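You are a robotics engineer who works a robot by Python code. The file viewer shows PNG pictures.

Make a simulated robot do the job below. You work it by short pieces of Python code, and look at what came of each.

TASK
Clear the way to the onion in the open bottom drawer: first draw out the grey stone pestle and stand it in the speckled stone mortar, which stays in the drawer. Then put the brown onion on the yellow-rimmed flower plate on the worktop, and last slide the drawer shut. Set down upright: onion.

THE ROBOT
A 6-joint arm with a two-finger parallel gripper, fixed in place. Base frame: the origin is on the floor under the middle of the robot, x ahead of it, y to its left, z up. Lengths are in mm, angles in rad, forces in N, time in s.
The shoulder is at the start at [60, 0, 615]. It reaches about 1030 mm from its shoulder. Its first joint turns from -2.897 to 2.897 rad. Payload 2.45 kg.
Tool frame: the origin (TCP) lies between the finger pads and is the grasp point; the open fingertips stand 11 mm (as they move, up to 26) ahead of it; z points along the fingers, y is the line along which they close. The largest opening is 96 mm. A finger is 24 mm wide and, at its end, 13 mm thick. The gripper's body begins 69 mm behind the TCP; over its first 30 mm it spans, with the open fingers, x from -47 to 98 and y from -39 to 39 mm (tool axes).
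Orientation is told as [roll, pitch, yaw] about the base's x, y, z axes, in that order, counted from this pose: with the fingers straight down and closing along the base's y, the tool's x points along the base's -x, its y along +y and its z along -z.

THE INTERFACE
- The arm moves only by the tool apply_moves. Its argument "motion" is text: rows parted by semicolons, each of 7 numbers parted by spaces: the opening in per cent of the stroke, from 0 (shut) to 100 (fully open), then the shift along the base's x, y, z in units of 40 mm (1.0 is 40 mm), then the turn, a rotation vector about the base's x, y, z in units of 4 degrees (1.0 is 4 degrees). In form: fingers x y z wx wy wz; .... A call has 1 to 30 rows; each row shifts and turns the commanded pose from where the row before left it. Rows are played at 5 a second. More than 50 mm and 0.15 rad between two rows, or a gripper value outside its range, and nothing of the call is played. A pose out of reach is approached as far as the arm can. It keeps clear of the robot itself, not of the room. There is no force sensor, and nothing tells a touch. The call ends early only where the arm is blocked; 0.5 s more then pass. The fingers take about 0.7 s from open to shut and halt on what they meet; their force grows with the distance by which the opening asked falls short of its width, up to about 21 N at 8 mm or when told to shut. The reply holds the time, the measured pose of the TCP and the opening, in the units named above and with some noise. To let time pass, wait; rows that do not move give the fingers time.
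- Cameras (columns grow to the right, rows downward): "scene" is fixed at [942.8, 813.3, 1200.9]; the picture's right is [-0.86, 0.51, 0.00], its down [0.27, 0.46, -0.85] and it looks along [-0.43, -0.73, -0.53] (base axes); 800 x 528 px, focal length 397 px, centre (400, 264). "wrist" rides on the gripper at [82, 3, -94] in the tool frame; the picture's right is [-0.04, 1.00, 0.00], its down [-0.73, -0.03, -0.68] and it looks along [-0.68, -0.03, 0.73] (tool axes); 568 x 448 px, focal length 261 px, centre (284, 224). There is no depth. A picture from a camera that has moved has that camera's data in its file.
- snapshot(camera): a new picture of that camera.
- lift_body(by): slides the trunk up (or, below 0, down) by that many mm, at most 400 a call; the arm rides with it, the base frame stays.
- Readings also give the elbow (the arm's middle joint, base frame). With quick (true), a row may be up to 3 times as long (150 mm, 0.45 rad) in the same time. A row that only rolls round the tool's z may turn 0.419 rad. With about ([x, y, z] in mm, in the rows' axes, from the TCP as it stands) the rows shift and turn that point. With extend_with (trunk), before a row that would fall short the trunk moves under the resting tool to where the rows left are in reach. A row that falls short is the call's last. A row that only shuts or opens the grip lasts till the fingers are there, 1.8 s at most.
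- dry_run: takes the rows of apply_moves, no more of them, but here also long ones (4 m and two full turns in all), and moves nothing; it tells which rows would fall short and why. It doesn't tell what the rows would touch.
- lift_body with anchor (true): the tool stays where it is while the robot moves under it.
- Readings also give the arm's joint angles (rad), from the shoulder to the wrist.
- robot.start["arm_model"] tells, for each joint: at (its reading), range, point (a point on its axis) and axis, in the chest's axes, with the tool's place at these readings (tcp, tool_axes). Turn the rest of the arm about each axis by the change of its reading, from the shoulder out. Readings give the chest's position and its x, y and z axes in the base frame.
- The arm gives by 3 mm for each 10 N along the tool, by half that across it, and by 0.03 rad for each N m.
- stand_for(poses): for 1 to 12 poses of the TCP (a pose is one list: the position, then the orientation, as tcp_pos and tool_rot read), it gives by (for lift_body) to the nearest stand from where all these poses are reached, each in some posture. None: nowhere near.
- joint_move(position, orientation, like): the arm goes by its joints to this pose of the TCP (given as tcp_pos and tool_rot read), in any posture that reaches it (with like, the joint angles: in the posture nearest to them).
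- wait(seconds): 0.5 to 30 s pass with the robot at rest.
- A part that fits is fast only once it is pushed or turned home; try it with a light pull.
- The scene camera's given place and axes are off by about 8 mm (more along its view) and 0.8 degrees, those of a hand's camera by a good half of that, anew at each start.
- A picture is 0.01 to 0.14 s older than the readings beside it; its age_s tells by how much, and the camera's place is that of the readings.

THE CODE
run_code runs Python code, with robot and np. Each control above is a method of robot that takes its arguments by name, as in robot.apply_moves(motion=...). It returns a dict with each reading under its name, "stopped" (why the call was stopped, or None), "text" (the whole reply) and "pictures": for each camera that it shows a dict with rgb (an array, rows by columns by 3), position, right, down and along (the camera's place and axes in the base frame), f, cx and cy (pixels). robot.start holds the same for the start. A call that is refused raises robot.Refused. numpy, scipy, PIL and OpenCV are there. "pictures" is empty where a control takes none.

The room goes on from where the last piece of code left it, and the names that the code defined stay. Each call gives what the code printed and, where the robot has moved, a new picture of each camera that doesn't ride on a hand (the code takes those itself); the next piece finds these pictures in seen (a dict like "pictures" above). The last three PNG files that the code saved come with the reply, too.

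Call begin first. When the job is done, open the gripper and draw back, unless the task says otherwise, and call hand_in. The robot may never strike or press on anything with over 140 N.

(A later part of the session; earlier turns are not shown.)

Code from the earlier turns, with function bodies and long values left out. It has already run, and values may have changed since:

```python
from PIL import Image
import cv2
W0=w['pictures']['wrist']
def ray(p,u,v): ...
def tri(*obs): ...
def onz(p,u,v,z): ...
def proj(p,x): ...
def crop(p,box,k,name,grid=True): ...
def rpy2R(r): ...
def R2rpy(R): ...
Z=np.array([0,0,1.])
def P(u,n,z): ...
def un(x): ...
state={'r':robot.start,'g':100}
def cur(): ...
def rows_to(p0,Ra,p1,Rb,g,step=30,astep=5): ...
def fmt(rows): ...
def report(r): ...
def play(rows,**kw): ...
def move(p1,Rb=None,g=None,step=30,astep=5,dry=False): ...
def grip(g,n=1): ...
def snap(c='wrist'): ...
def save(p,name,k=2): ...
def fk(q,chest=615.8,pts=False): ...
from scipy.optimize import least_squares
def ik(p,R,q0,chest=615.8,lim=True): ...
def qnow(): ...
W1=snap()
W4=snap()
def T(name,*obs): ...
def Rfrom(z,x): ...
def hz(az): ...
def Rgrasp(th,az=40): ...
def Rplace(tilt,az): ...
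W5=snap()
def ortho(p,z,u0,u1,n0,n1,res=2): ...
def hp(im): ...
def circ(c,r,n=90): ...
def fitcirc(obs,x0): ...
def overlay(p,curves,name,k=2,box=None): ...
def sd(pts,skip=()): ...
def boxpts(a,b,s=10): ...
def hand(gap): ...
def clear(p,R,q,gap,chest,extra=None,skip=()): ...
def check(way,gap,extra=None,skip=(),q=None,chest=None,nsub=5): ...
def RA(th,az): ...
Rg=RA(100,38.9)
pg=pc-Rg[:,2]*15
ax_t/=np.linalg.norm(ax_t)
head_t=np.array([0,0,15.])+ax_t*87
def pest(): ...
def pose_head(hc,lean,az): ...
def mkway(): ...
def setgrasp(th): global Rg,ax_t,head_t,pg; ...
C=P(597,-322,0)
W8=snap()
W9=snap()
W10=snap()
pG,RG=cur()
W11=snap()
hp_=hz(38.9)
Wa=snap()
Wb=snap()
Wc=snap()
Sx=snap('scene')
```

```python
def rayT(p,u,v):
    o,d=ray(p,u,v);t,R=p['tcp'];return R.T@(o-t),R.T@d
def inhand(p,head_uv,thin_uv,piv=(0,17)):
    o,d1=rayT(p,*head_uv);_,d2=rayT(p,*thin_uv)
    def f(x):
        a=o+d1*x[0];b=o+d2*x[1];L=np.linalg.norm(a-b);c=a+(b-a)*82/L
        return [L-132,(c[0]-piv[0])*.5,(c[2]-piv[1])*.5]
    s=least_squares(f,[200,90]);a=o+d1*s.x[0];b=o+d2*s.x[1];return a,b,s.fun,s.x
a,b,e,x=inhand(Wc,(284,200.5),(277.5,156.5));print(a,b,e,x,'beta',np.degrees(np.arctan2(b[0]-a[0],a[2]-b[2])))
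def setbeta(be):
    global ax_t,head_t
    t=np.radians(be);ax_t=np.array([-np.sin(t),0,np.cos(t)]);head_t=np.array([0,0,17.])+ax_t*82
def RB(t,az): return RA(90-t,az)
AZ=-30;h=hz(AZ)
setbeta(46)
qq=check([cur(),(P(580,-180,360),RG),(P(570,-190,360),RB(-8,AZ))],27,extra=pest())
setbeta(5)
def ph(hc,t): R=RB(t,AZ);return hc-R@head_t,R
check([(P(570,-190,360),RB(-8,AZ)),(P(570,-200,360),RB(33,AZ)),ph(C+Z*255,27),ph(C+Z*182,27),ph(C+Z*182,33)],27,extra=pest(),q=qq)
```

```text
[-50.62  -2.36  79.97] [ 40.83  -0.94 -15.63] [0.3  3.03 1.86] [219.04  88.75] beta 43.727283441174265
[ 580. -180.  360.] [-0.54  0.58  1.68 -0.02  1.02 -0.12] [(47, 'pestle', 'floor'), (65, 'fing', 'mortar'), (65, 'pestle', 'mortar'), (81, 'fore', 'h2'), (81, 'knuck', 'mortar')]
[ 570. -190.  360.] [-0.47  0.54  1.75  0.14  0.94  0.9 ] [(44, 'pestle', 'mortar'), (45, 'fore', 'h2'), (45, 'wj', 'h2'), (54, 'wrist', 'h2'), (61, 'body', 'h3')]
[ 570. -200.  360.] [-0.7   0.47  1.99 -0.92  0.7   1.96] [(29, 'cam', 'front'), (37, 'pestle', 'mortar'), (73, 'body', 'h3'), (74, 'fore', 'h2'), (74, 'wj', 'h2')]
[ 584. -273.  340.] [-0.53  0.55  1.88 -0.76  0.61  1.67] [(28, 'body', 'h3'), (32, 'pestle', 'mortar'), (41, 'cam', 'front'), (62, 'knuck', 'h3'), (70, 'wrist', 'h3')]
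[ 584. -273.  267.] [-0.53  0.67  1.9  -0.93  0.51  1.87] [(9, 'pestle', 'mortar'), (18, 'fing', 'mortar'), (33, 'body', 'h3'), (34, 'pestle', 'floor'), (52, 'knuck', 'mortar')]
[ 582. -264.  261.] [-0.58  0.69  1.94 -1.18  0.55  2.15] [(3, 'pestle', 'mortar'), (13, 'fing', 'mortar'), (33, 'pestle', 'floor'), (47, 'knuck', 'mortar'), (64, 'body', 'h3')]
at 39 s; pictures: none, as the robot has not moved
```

```python
move(P(580,-180,355),RG,step=15)
move(P(570,-195,355),RB(0,AZ),step=15,astep=3.5);Wd=snap()
move(P(572,-215,350),RB(30,AZ),step=15,astep=2);robot.wait(seconds=1);We=snap()
save(Wd,'a.png');overlay(We,[circ([597,-322,220],50),circ([597,-322,220],62),circ([597,-322,164],3)],'b.png')
Sx=snap('scene');crop(Sx,(340,340,500,480),6,'c.png')
```

```text
t 40.5 tcp [536.1, 282.0, 357.0] un [ 578.48 -179.68  357.  ] rot [0.001, 0.135, 0.678] gap 26.8 q [-0.543, 0.583, 0.0, 1.681, -0.019, 1.014, -0.124] chest 465.6 stopped None
t 44.9 tcp [539.9, 267.9, 352.2] un [ 571.2  -192.33  352.2 ] rot [0.005, 0.002, -0.53] gap 26.8 q [-0.506, 0.518, 0.0, 1.801, 0.009, 0.817, 1.028] chest 465.6 stopped None
t 48.4 tcp [556.9, 252.3, 350.3] un [ 572.19 -215.38  350.3 ] rot [0.002, -0.524, -0.523] gap 26.8 q [-0.654, 0.487, 0.0, 1.965, -0.852, 0.658, 1.857] chest 465.6 stopped None
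at 49 s; pictures: scene, a.png, b.png, c.png
```

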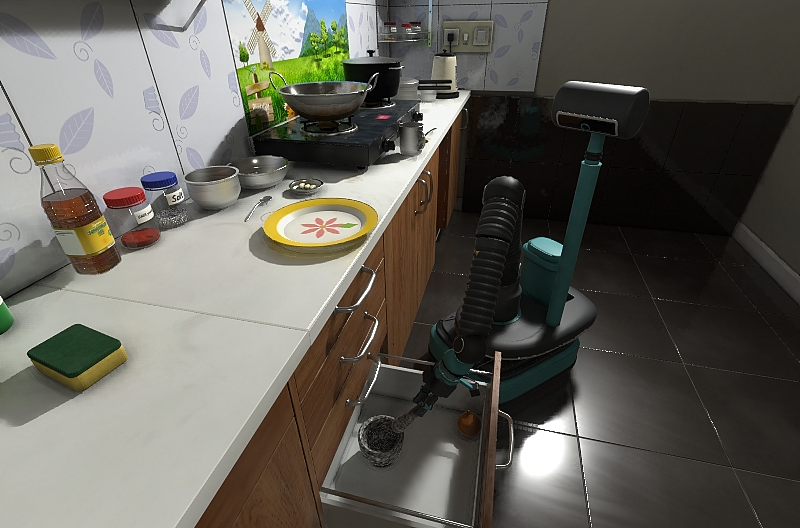

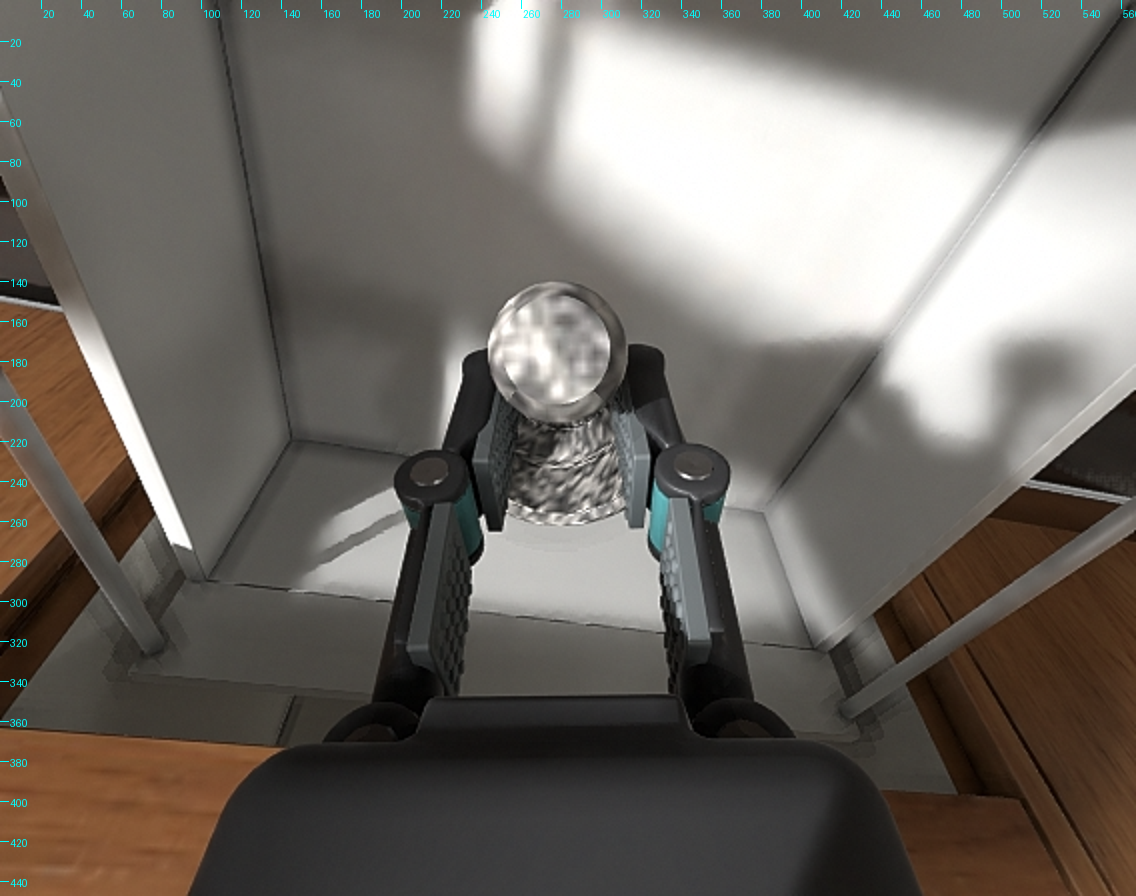

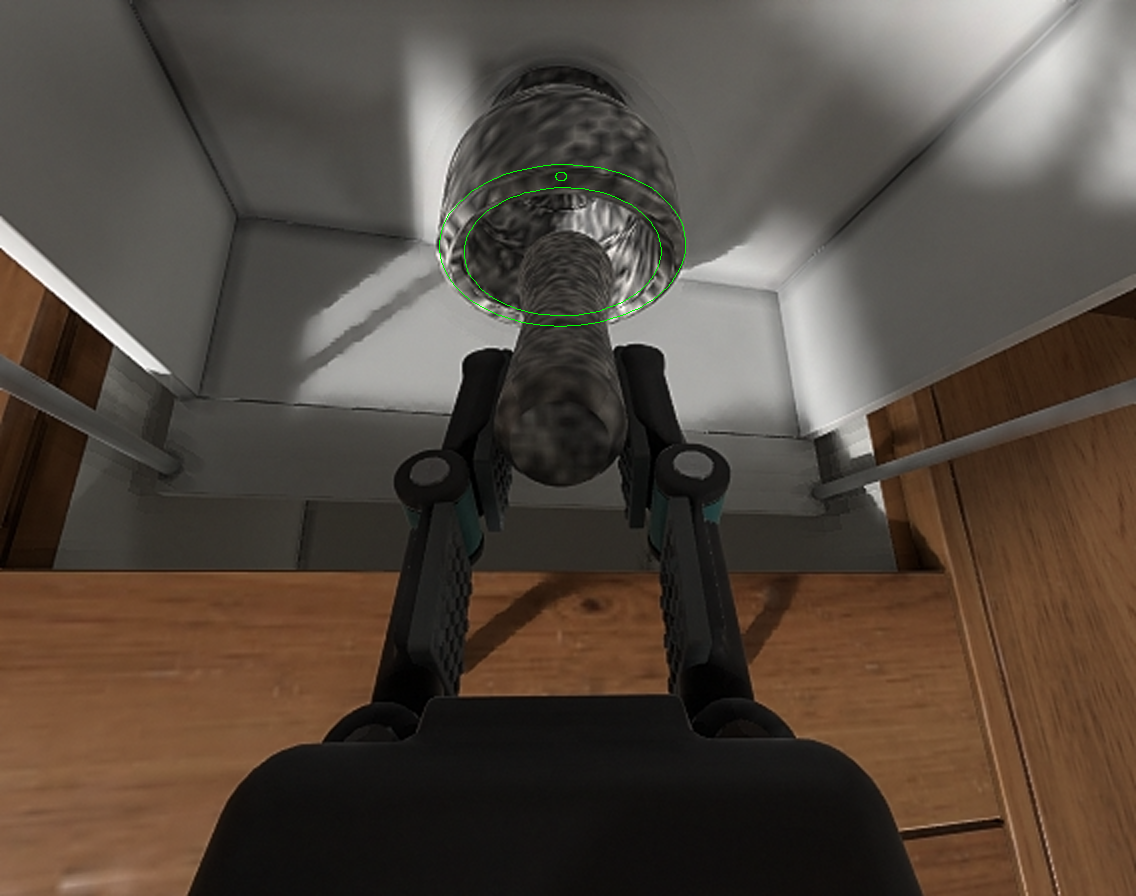

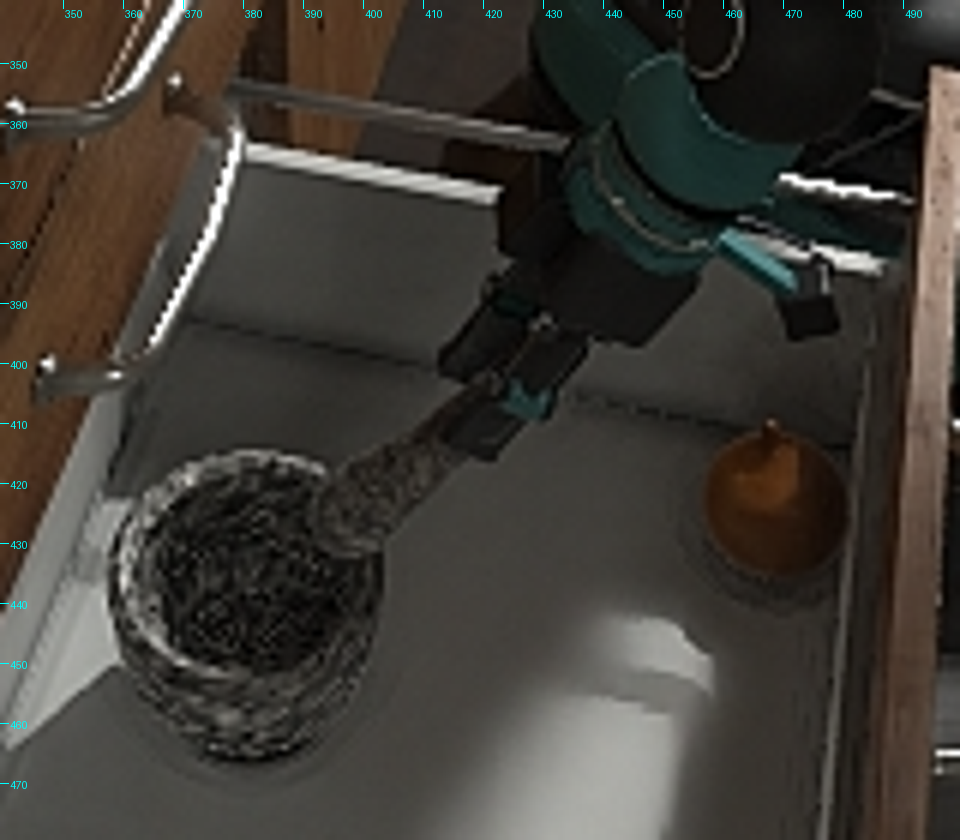

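```python
a,b,e,x=inhand(We,(567/2,277/2),(556/2,437/2),piv=(0,15));print(a,b,e,x,'beta',np.degrees(np.arctan2(b[0]-a[0],a[2]-b[2])))
print('mortar scene pred',proj(Sx,P(597,-322,220)),'obs',340+247/6,340+567/6)
off=np.array([340+247/6,340+567/6])-proj(Sx,P(597,-322,220));print(off)
t,R=We['tcp']
print('head pred',proj(Sx,t+R@a)+off,'obs',340+357/6,340+510/6)
y,e=tri((We,567/2,277/2),(Sx,340+357/6-off[0],340+510/6-off[1]));print(un(y),R.T@(y-t),e)
print('cam pred',proj(Sx,We['position'])+off,'obs',340+808/6,340+308/6)
```

```text
[ -7.74  -0.78 102.17] [ 20.62  -1.45 -25.75] [-0.97  5.    3.56] [217.21  93.08] beta 12.50259970276712
mortar scene pred [378.43 432.38] obs 381.1666666666667 434.5
[2.74 2.12]
head pred [399.7  424.94] obs 399.5 425.0
[ 586.75 -271.97  265.32] [ -8.07  -0.82 102.81] [0.0, 0.0]
cam pred [469.3 394.1] obs 474.66666666666663 391.3333333333333
at 49 s; pictures: none, as the robot has not moved
```

```python
def lineu(obs):
    A=[];B=[]
    for p,u,v in obs:
        o,d=ray(p,u,v);o=un(o)[1:];d=un(d)[1:];nn=np.array([-d[1],d[0]])/np.linalg.norm(d);A.append(nn);B.append(nn@o)
    return np.linalg.lstsq(np.array(A),np.array(B),rcond=None)[0]
print('h3 bar',lineu([(W1,405/2,260/2),(W4,30/2,625/2),(W0,336,137)]))
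head_t=np.array([-8,-1,102.5]);ax_t=np.array([-np.sin(.21),0,np.cos(.21)])
way=[cur(),ph(C-h*14+Z*247,29),ph(C-h*2+Z*212,24),ph(C+Z*192,21),ph(C+Z*182,21),ph(C+Z*182,26)]
check(way,27,extra=pest())
```

```text
h3 bar [-339.99  432.52]
[ 580. -253.  333.] [-0.58  0.54  1.92 -0.86  0.61  1.8 ] [(21, 'pestle', 'mortar'), (47, 'cam', 'front'), (51, 'body', 'h3'), (82, 'knuck', 'h3'), (85, 'fing', 'mortar')]
[ 585. -272.  302.] [-0.52  0.61  1.87 -0.72  0.56  1.64] [(18, 'pestle', 'mortar'), (38, 'body', 'h3'), (54, 'fing', 'mortar'), (60, 'wrist', 'h3'), (64, 'pestle', 'floor')]
[ 587. -279.  285.] [-0.49  0.65  1.84 -0.63  0.54  1.54] [(12, 'pestle', 'mortar'), (33, 'body', 'h3'), (36, 'fing', 'mortar'), (44, 'pestle', 'floor'), (47, 'wrist', 'h3')]
[ 587. -279.  275.] [-0.49  0.67  1.84 -0.65  0.52  1.57] [(8, 'pestle', 'mortar'), (26, 'fing', 'mortar'), (33, 'pestle', 'floor'), (34, 'body', 'h3'), (47, 'wrist', 'h3')]
[ 584. -271.  271.] [-0.53  0.67  1.89 -0.88  0.52  1.82] [(3, 'pestle', 'mortar'), (22, 'fing', 'mortar'), (33, 'pestle', 'floor'), (42, 'body', 'h3'), (52, 'wrist', 'h3')]
at 49 s; pictures: none, as the robot has not moved
```

```python
move(*way[1],step=10,astep=2)
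move(*way[2],step=7,astep=1.5)
move(*way[3],step=5,astep=1);Wf=snap()
t,R=cur();print(un(t+R@head_t))
overlay(Wf,[circ([597,-322,220],50),circ([597,-322,220],62)],'a.png',k=3,box=(150,20,420,300))
Sx=snap('scene');crop(Sx,(340,360,470,480),7,'c.png')
```

```text
t 50.8 tcp [590.0, 229.3, 334.6] un [ 579.33 -255.05  334.6 ] rot [-0.001, -0.503, -0.519] gap 26.8 q [-0.574, 0.541, 0.0, 1.922, -0.846, 0.609, 1.787] chest 465.6 stopped None
t 52.5 tcp [604.9, 221.5, 300.9] un [ 584.35 -271.1   300.9 ] rot [-0.001, -0.42, -0.523] gap 26.8 q [-0.52, 0.611, 0.0, 1.873, -0.726, 0.56, 1.648] chest 465.6 stopped None
t 53.6 tcp [612.0, 216.7, 286.7] un [ 585.98 -279.52  286.7 ] rot [-0.006, -0.369, -0.524] gap 26.8 q [-0.49, 0.646, 0.0, 1.843, -0.637, 0.548, 1.548] chest 465.6 stopped None
[ 595.9  -322.86  193.99]
at 54 s; pictures: scene, a.png, c.png
```

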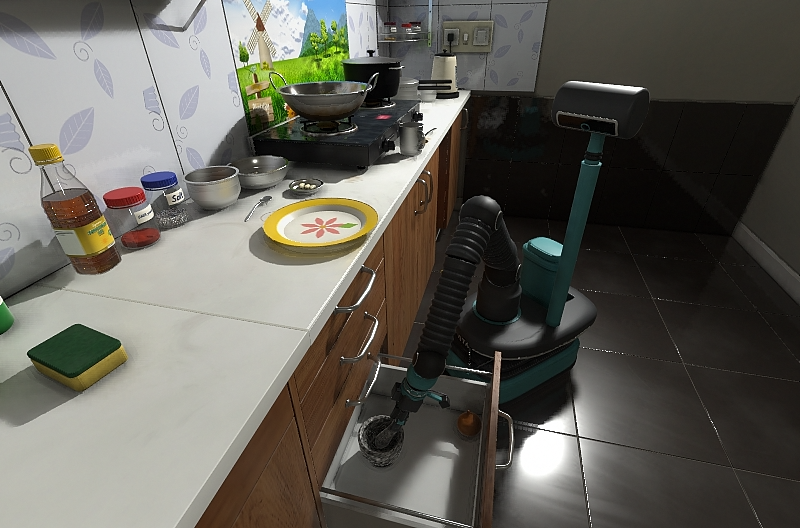

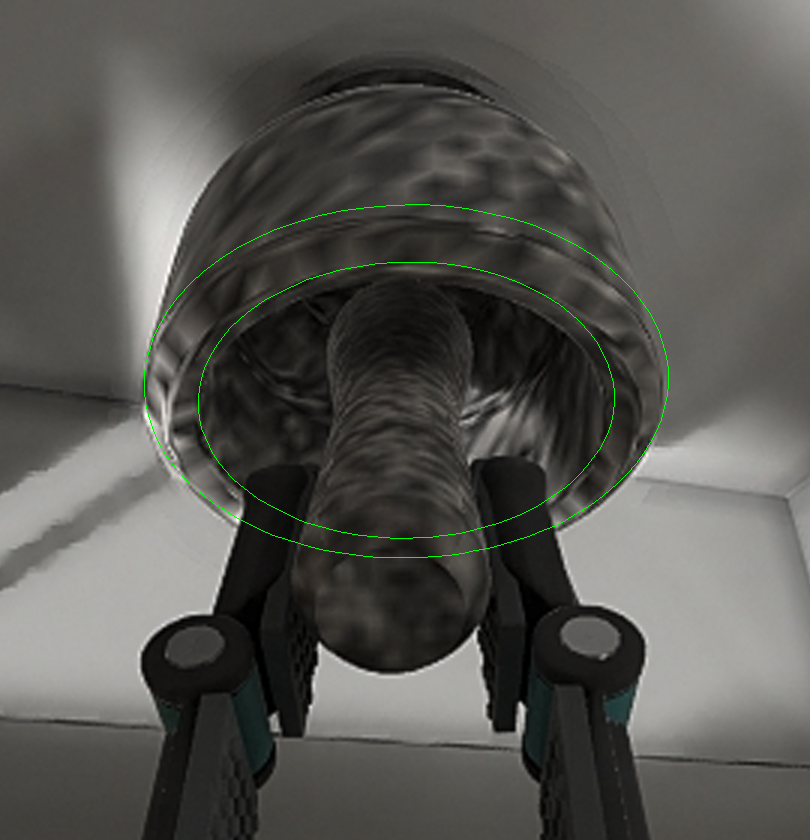

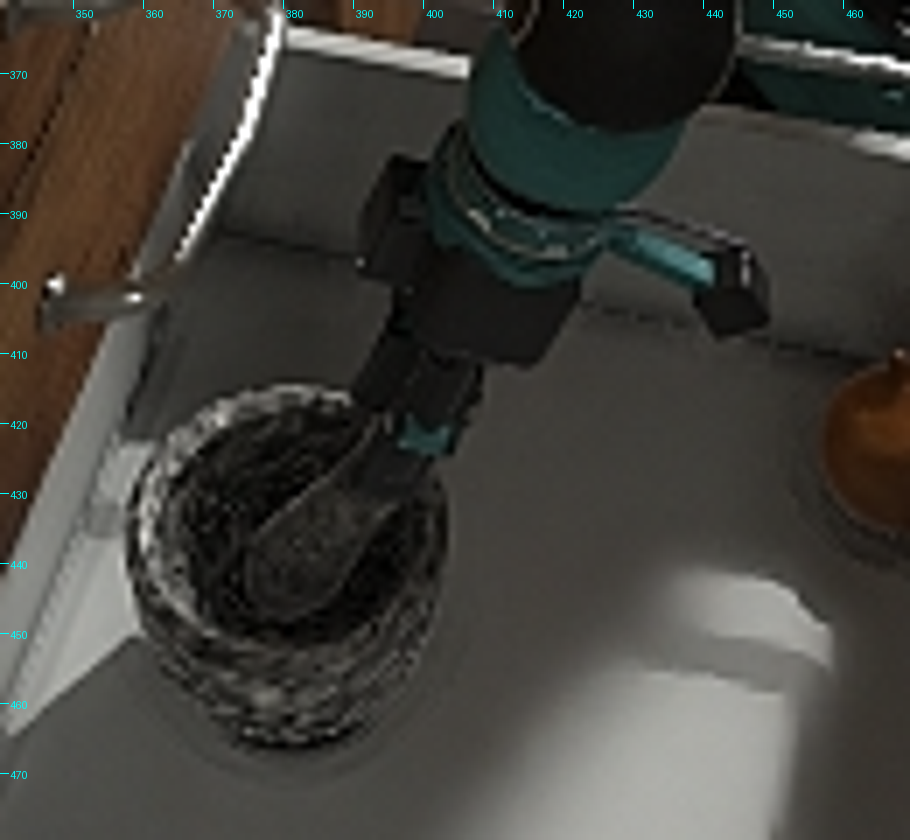

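```python
def shift(p,q,box):
    a=hp(p['rgb'])[box[1]:box[3],box[0]:box[2]];b=hp(q['rgb'])[box[1]-15:box[3]+15,box[0]-15:box[2]+15]
    m=cv2.matchTemplate(b,a,cv2.TM_CCOEFF_NORMED);j,i=np.unravel_index(m.argmax(),m.shape);return i-15,j-15,round(float(m.max()),2)
def rel(d,g=None,n=1):
    if g is None:g=state['g']
    state['g']=g
    return play([[g,*(np.array(d)/n/40),0,0,0]]*n)
L=[Wf]
for k in range(4):
    rel([0,0,-3.5]);W=snap();L.append(W);t,R=cur();sh=shift(Wf,W,(262,200,298,246));print(un(t+R@head_t),sh)
    if abs(sh[1])>=2:break
Image.fromarray(np.hstack([cv2.resize(W['rgb'][60:280,220:345],None,fx=2.5,fy=2.5,interpolation=cv2.INTER_CUBIC) for W in L])).save('a.png')
```

```text
t 54.1 tcp [611.9, 216.3, 283.0] un [ 585.63 -279.73  283.  ] rot [-0.006, -0.369, -0.523] gap 26.8 q [-0.49, 0.651, 0.0, 1.843, -0.646, 0.543, 1.557] chest 465.6 stopped None
[ 595.59 -323.06  190.29] (np.int64(0), np.int64(0), 1.0)
t 54.6 tcp [612.5, 216.1, 279.5] un [ 585.91 -280.3   279.5 ] rot [-0.006, -0.372, -0.525] gap 26.8 q [-0.49, 0.658, 0.0, 1.843, -0.653, 0.538, 1.564] chest 465.6 stopped None
[ 595.86 -323.91  186.93] (np.int64(0), np.int64(0), 1.0)
t 55.2 tcp [612.4, 218.4, 275.6] un [ 587.46 -278.6   275.6 ] rot [-0.005, -0.372, -0.525] gap 26.8 q [-0.49, 0.665, 0.0, 1.845, -0.66, 0.531, 1.574] chest 465.6 stopped None
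[ 597.51 -322.19  183.02] (np.int64(0), np.int64(0), 1.0)
t 55.7 tcp [612.3, 216.4, 272.0] un [ 585.98 -279.94  272.  ] rot [-0.005, -0.372, -0.525] gap 26.8 q [-0.49, 0.67, 0.0, 1.843, -0.667, 0.527, 1.581] chest 465.6 stopped None
[ 596.03 -323.53  179.42] (np.int64(0), np.int64(0), 1.0)
at 56 s; pictures: scene, a.png
```

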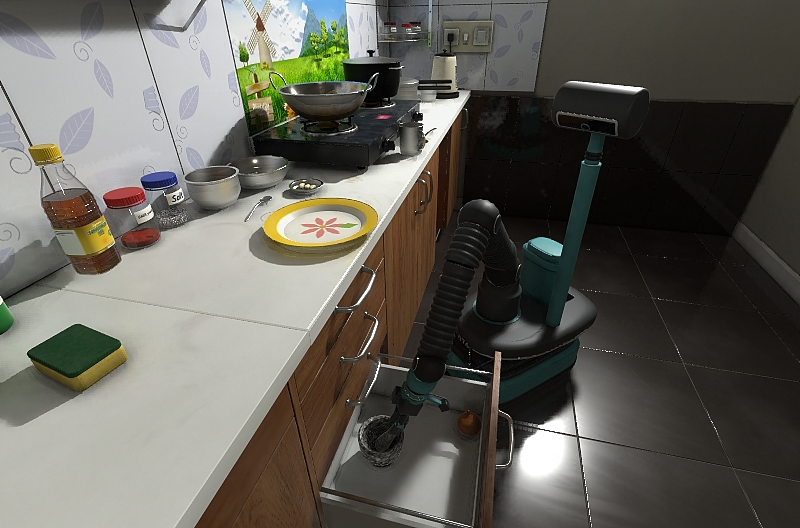

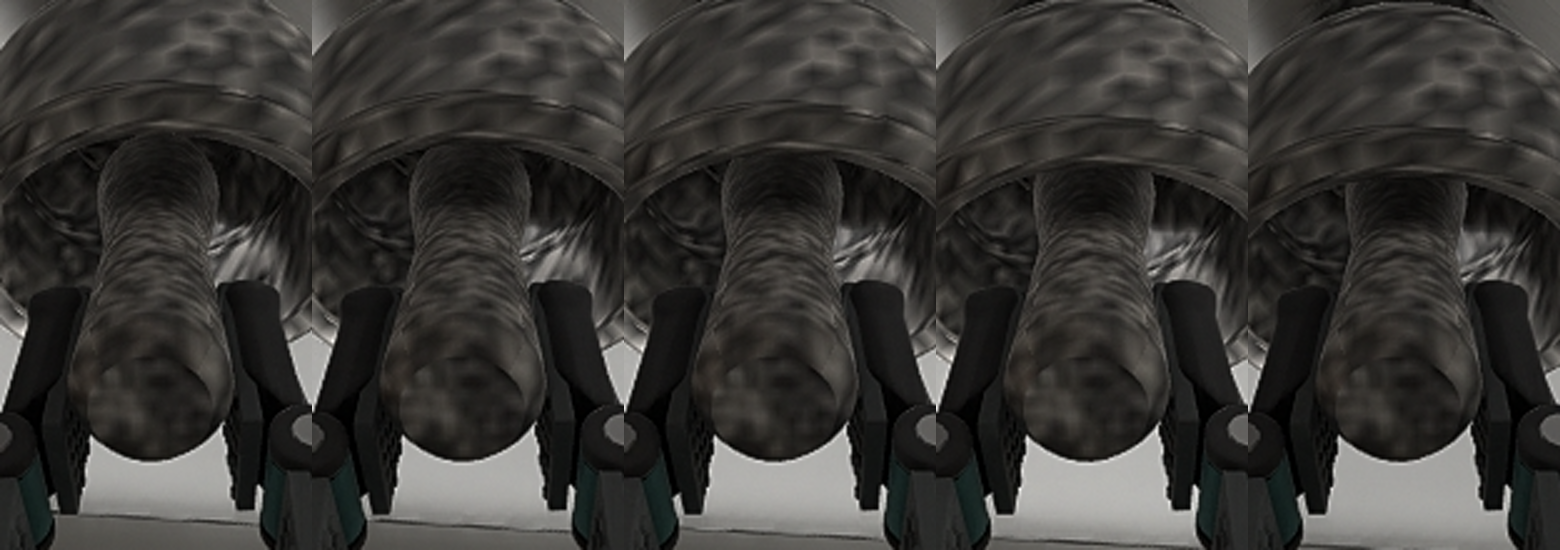

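```python
L=[L[-1]]
for k in range(4):
    rel([0,0,-2.5]);W=snap();L.append(W);t,R=cur();sh=shift(Wf,W,(262,200,298,246));print(un(t+R@head_t),sh)
    if abs(sh[1])>=1 or sh[2]<0.95:break
Image.fromarray(np.hstack([cv2.resize(W['rgb'][60:280,220:345],None,fx=2.5,fy=2.5,interpolation=cv2.INTER_CUBIC) for W in L])).save('a.png')
```

```text
t 56.2 tcp [612.7, 217.1, 269.6] un [ 586.76 -279.73  269.6 ] rot [-0.005, -0.372, -0.525] gap 26.8 q [-0.492, 0.675, 0.0, 1.84, -0.668, 0.527, 1.587] chest 465.6 stopped None
[ 596.81 -323.32  177.02] (np.int64(0), np.int64(0), 1.0)
t 56.6 tcp [612.5, 217.4, 269.4] un [ 586.83 -279.38  269.4 ] rot [-0.006, -0.376, -0.526] gap 26.8 q [-0.494, 0.677, 0.0, 1.84, -0.675, 0.527, 1.593] chest 465.8 stopped None
[ 596.83 -323.36  177.01] (np.int64(0), np.int64(0), 1.0)
t 57.1 tcp [611.8, 217.6, 268.3] un [ 586.47 -278.74  268.3 ] rot [-0.004, -0.374, -0.524] gap 26.8 q [-0.494, 0.677, 0.0, 1.843, -0.674, 0.524, 1.593] chest 465.8 stopped None
[ 596.71 -322.47  175.81] (np.int64(0), np.int64(-1), 0.99)
at 57 s; pictures: scene, a.png
```

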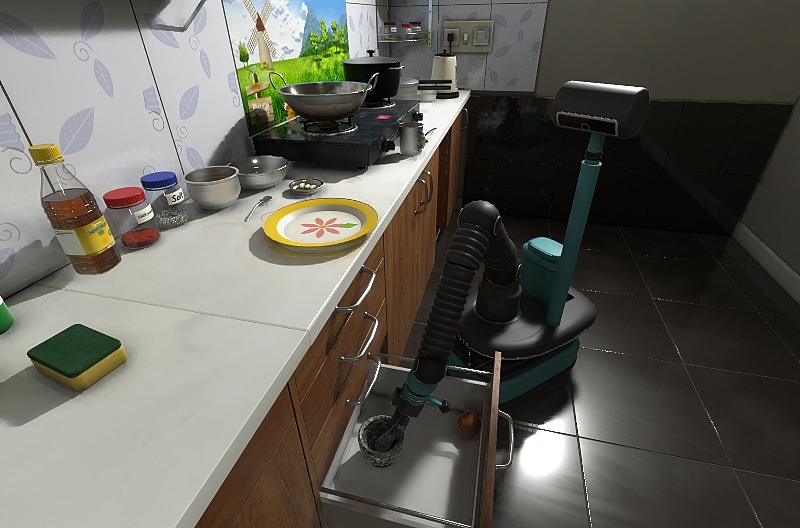

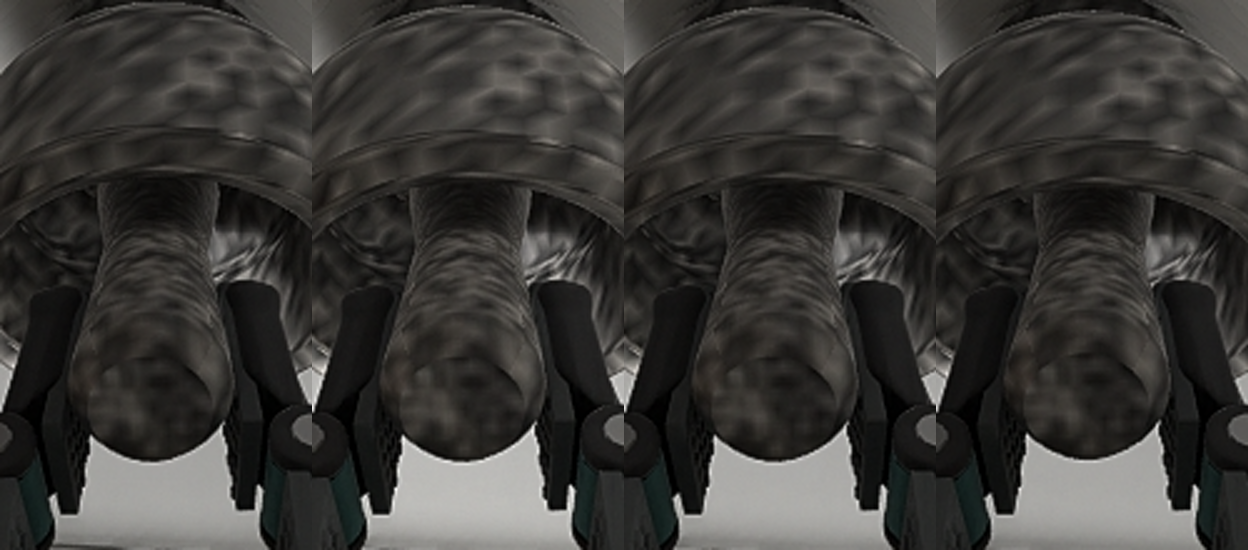

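```python
rel(-h*4+Z*1.5)
grip(27);grip(33,2);Wg=snap();grip(55,2);robot.wait(seconds=1);Wh=snap()
Image.fromarray(np.hstack([cv2.resize(W['rgb'][40:300,160:410],None,fx=2.5,fy=2.5,interpolation=cv2.INTER_CUBIC) for W in (Wg,Wh)])).save('a.png')
Sx=snap('scene');crop(Sx,(340,360,470,480),7,'c.png')
```

```text
t 57.9 tcp [610.2, 219.4, 268.1] un [ 586.62 -276.34  268.1 ] rot [-0.003, -0.369, -0.526] gap 26.8 q [-0.496, 0.675, 0.0, 1.848, -0.668, 0.52, 1.592] chest 465.5 stopped None
t 58.6 tcp [608.1, 220.4, 266.1] un [ 585.84 -274.15  266.1 ] rot [-0.003, -0.367, -0.525] gap 26.8 q [-0.496, 0.679, 0.0, 1.848, -0.67, 0.517, 1.593] chest 465.6 stopped None
t 59.8 tcp [608.3, 220.9, 265.5] un [ 586.33 -273.93  265.5 ] rot [-0.005, -0.367, -0.525] gap 31.6 q [-0.496, 0.681, 0.0, 1.848, -0.672, 0.517, 1.597] chest 465.6 stopped None
t 60.8 tcp [608.3, 221.1, 265.4] un [ 586.47 -273.79  265.4 ] rot [-0.005, -0.367, -0.525] gap 52.8 q [-0.496, 0.681, 0.0, 1.848, -0.672, 0.517, 1.597] chest 465.6 stopped None
at 62 s; pictures: scene, a.png, c.png
```

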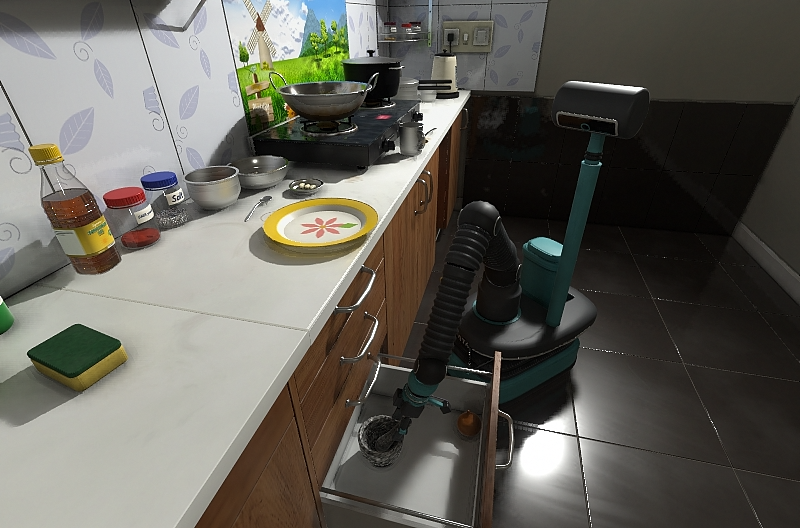

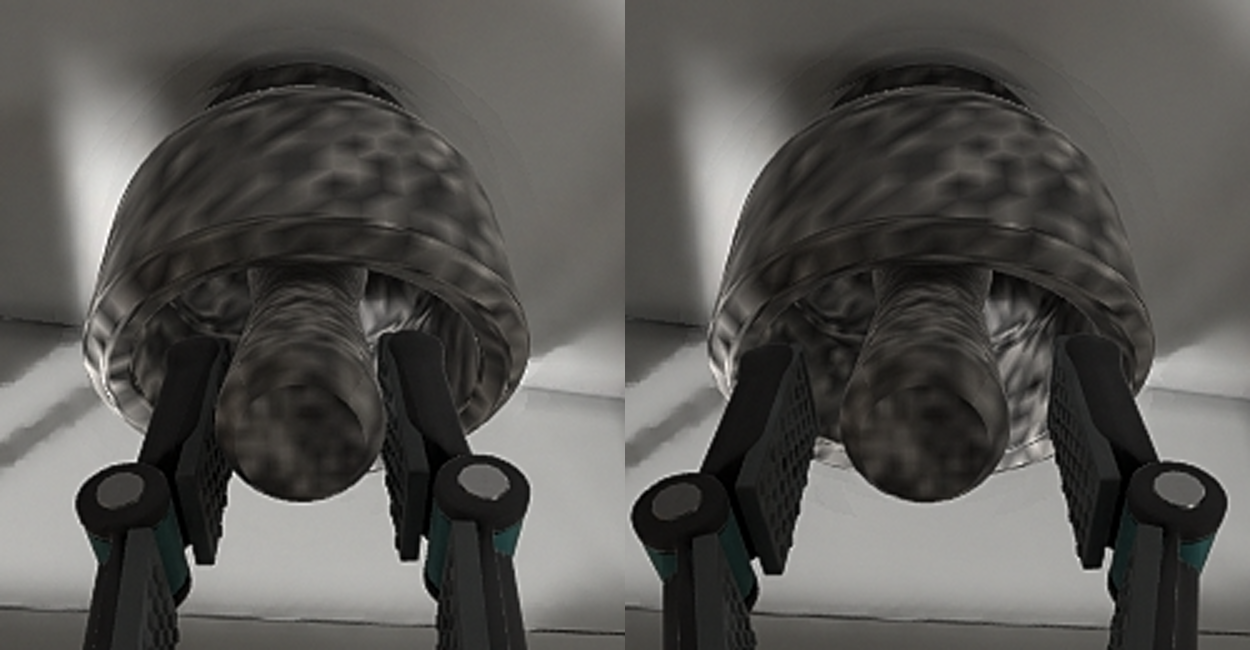

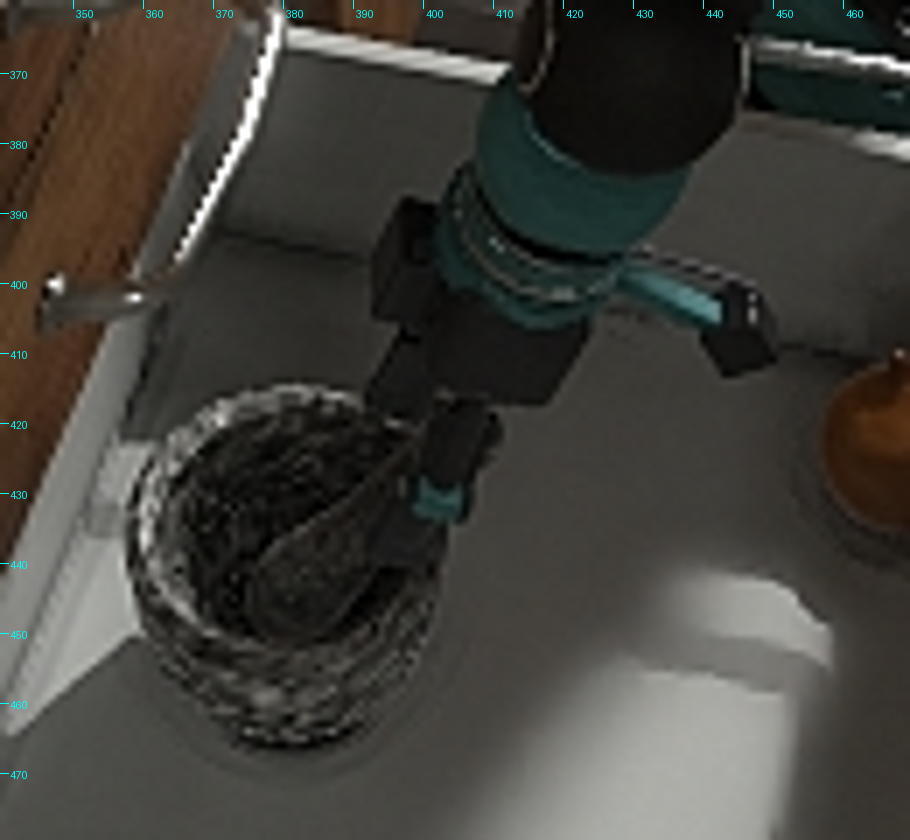

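```python
t,R=cur()
move(t-R[:,2]*80,R,step=12)
move(P(560,-195,390),RB(5,AZ),step=15,astep=3);Wi=snap();save(Wi,'a.png')
Sx=snap('scene');crop(Sx,(340,360,500,480),7,'c.png')
```

```text
t 63.7 tcp [584.3, 232.9, 340.5] un [ 577.85 -248.48  340.5 ] rot [-0.005, -0.367, -0.525] gap 52.8 q [-0.541, 0.527, 0.0, 1.878, -0.562, 0.634, 1.508] chest 465.6 stopped None
t 65.4 tcp [533.2, 259.1, 388.1] un [ 560.24 -193.82  388.1 ] rot [0.001, -0.088, -0.525] gap 52.8 q [-0.532, 0.429, 0.0, 1.84, -0.105, 0.833, 1.127] chest 465.6 stopped None
at 65 s; pictures: scene, a.png, c.png
```

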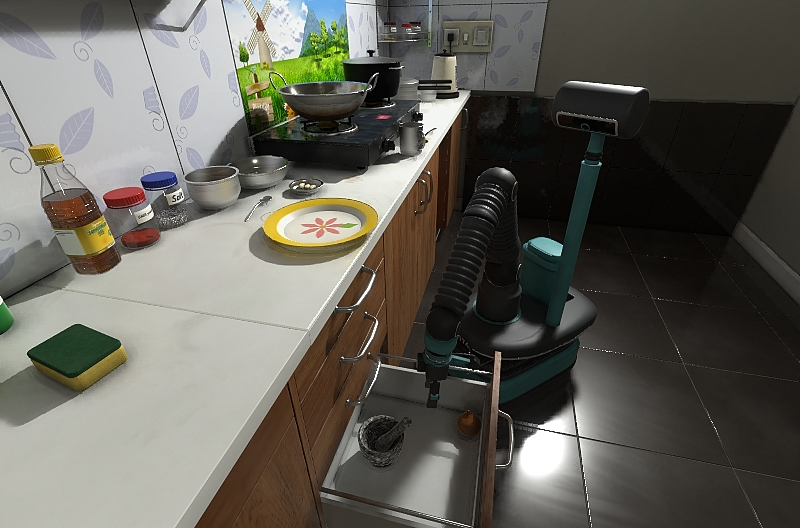

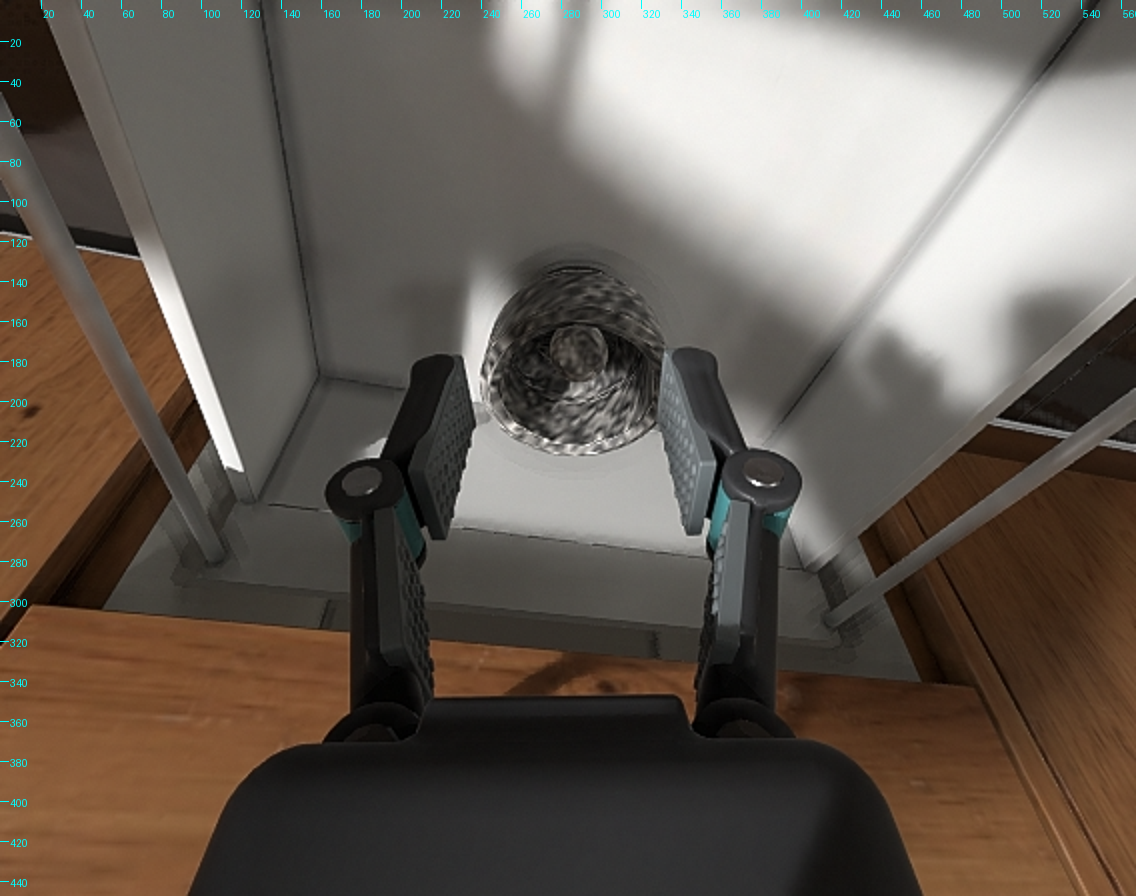

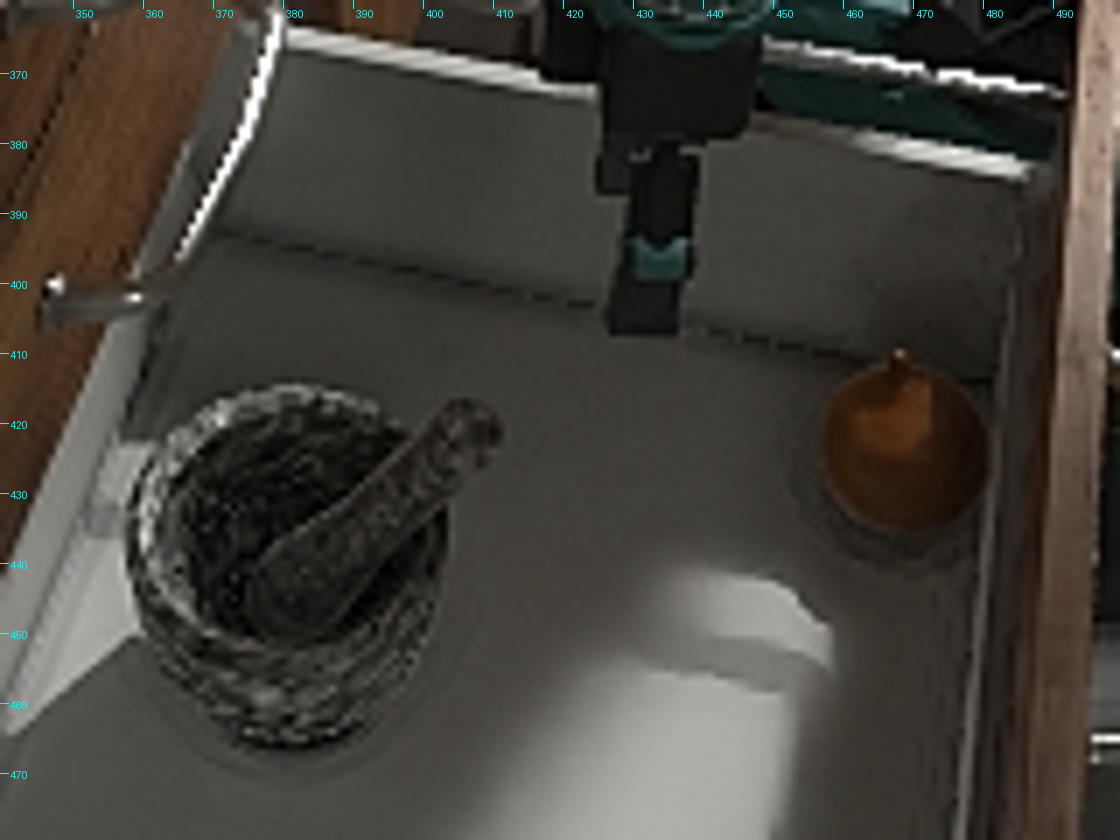

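```python
def onx(p,u,v,x):
    o,d=rayT(p,u/2,v/2);return o+d*(x-o[0])/d[0]
for nm,p,pts in [('96',W5,[(181,555),(955,540),(222,536),(908,520),(360,387),(765,376),(312,402),(820,388)]),('58',W9,[(311,497),(817,487),(347,484),(777,474),(450,358),(677,352),(402,372),(726,362)]),('27',W10,[(394,483),(730,476),(429,469),(692,463),(510,350),(620,346),(464,360),(664,356)])]:
    print(nm,[tuple(onx(p,*q,12)[1:].round(1).tolist()) for q in pts])
Ro=RB(20,135)
check([cur(),(P(540,-185,400),RB(0,45)),(P(500,-170,400),RB(0,135)),(P(470,-150,330),RB(10,135))],96)
```

```text
96 [(-64.3, -43.5), (61.5, -44.9), (-59.2, -39.7), (56.2, -40.6), (-47.7, 2.7), (44.4, 1.1), (-57.1, -2.4), (54.8, -4.1)]
58 [(-47.8, -28.5), (44.1, -29.3), (-42.0, -25.5), (38.1, -25.9), (-29.6, 16.8), (26.2, 16.1), (-40.2, 11.3), (36.9, 11.1)]
27 [(-32.5, -24.7), (30.3, -25.3), (-26.6, -21.2), (24.0, -21.7), (-14.2, 20.5), (13.4, 20.6), (-25.3, 16.7), (23.7, 15.4)]
[ 540. -185.  400.] [-0.51  0.39  1.87 -0.    0.88 -0.28] [(60, 'knuck', 'h3'), (71, 'fing', 'h3'), (74, 'body', 'h3'), (83, 'fing', 'front'), (85, 'fore', 'h2')]
[ 500. -170.  400.] [-0.51  0.31  2.   -0.    0.83 -1.84] [(57, 'cam', 'h3'), (64, 'knuck', 'h3'), (75, 'fing', 'h3'), (76, 'cam', 'h2'), (79, 'fing', 'front')]
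[ 470. -150.  330.] [-0.46  0.39  2.13  0.26  0.7  -2.1 ] [(9, 'fing', 'near'), (44, 'knuck', 'near'), (54, 'cam', 'h3'), (83, 'body', 'front'), (84, 'cam', 'near')]
at 65 s; pictures: none, as the robot has not moved
```

```python
move(P(540,-185,400),RB(0,45),g=90)
move(P(500,-170,400),RB(0,135))
move(P(480,-160,360),RB(0,135));robot.wait(seconds=0.5);O1=snap()
move(P(500,-160,235),RB(10,135),step=20);robot.wait(seconds=0.5);O2=snap()
save(O1,'a.png');save(O2,'b.png')
```

```text
t 69.1 tcp [512.2, 251.1, 400.5] un [ 539.73 -184.63  400.5 ] rot [-0.003, -0.002, 0.785] gap 87.0 q [-0.51, 0.391, 0.0, 1.869, -0.003, 0.88, -0.274] chest 465.6 stopped None
t 73.2 tcp [474.9, 232.3, 400.5] un [ 500.07 -171.54  400.5 ] rot [0.003, 0.009, 2.361] gap 87.0 q [-0.517, 0.307, 0.0, 1.995, -0.012, 0.84, -1.838] chest 465.6 stopped None
t 74.1 tcp [452.5, 227.9, 361.5] un [ 481.12 -158.82  361.5 ] rot [0.004, 0.001, 2.35] gap 87.0 q [-0.527, 0.328, 0.0, 2.098, -0.002, 0.719, -1.822] chest 465.6 stopped None
t 76.4 tcp [467.4, 240.5, 231.8] un [ 500.56 -160.44  231.8 ] rot [0.003, -0.179, 2.36] gap 87.0 q [-0.454, 0.634, 0.0, 2.051, 0.33, 0.543, -2.196] chest 465.6 stopped None
at 77 s; pictures: scene, a.png, b.png
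```

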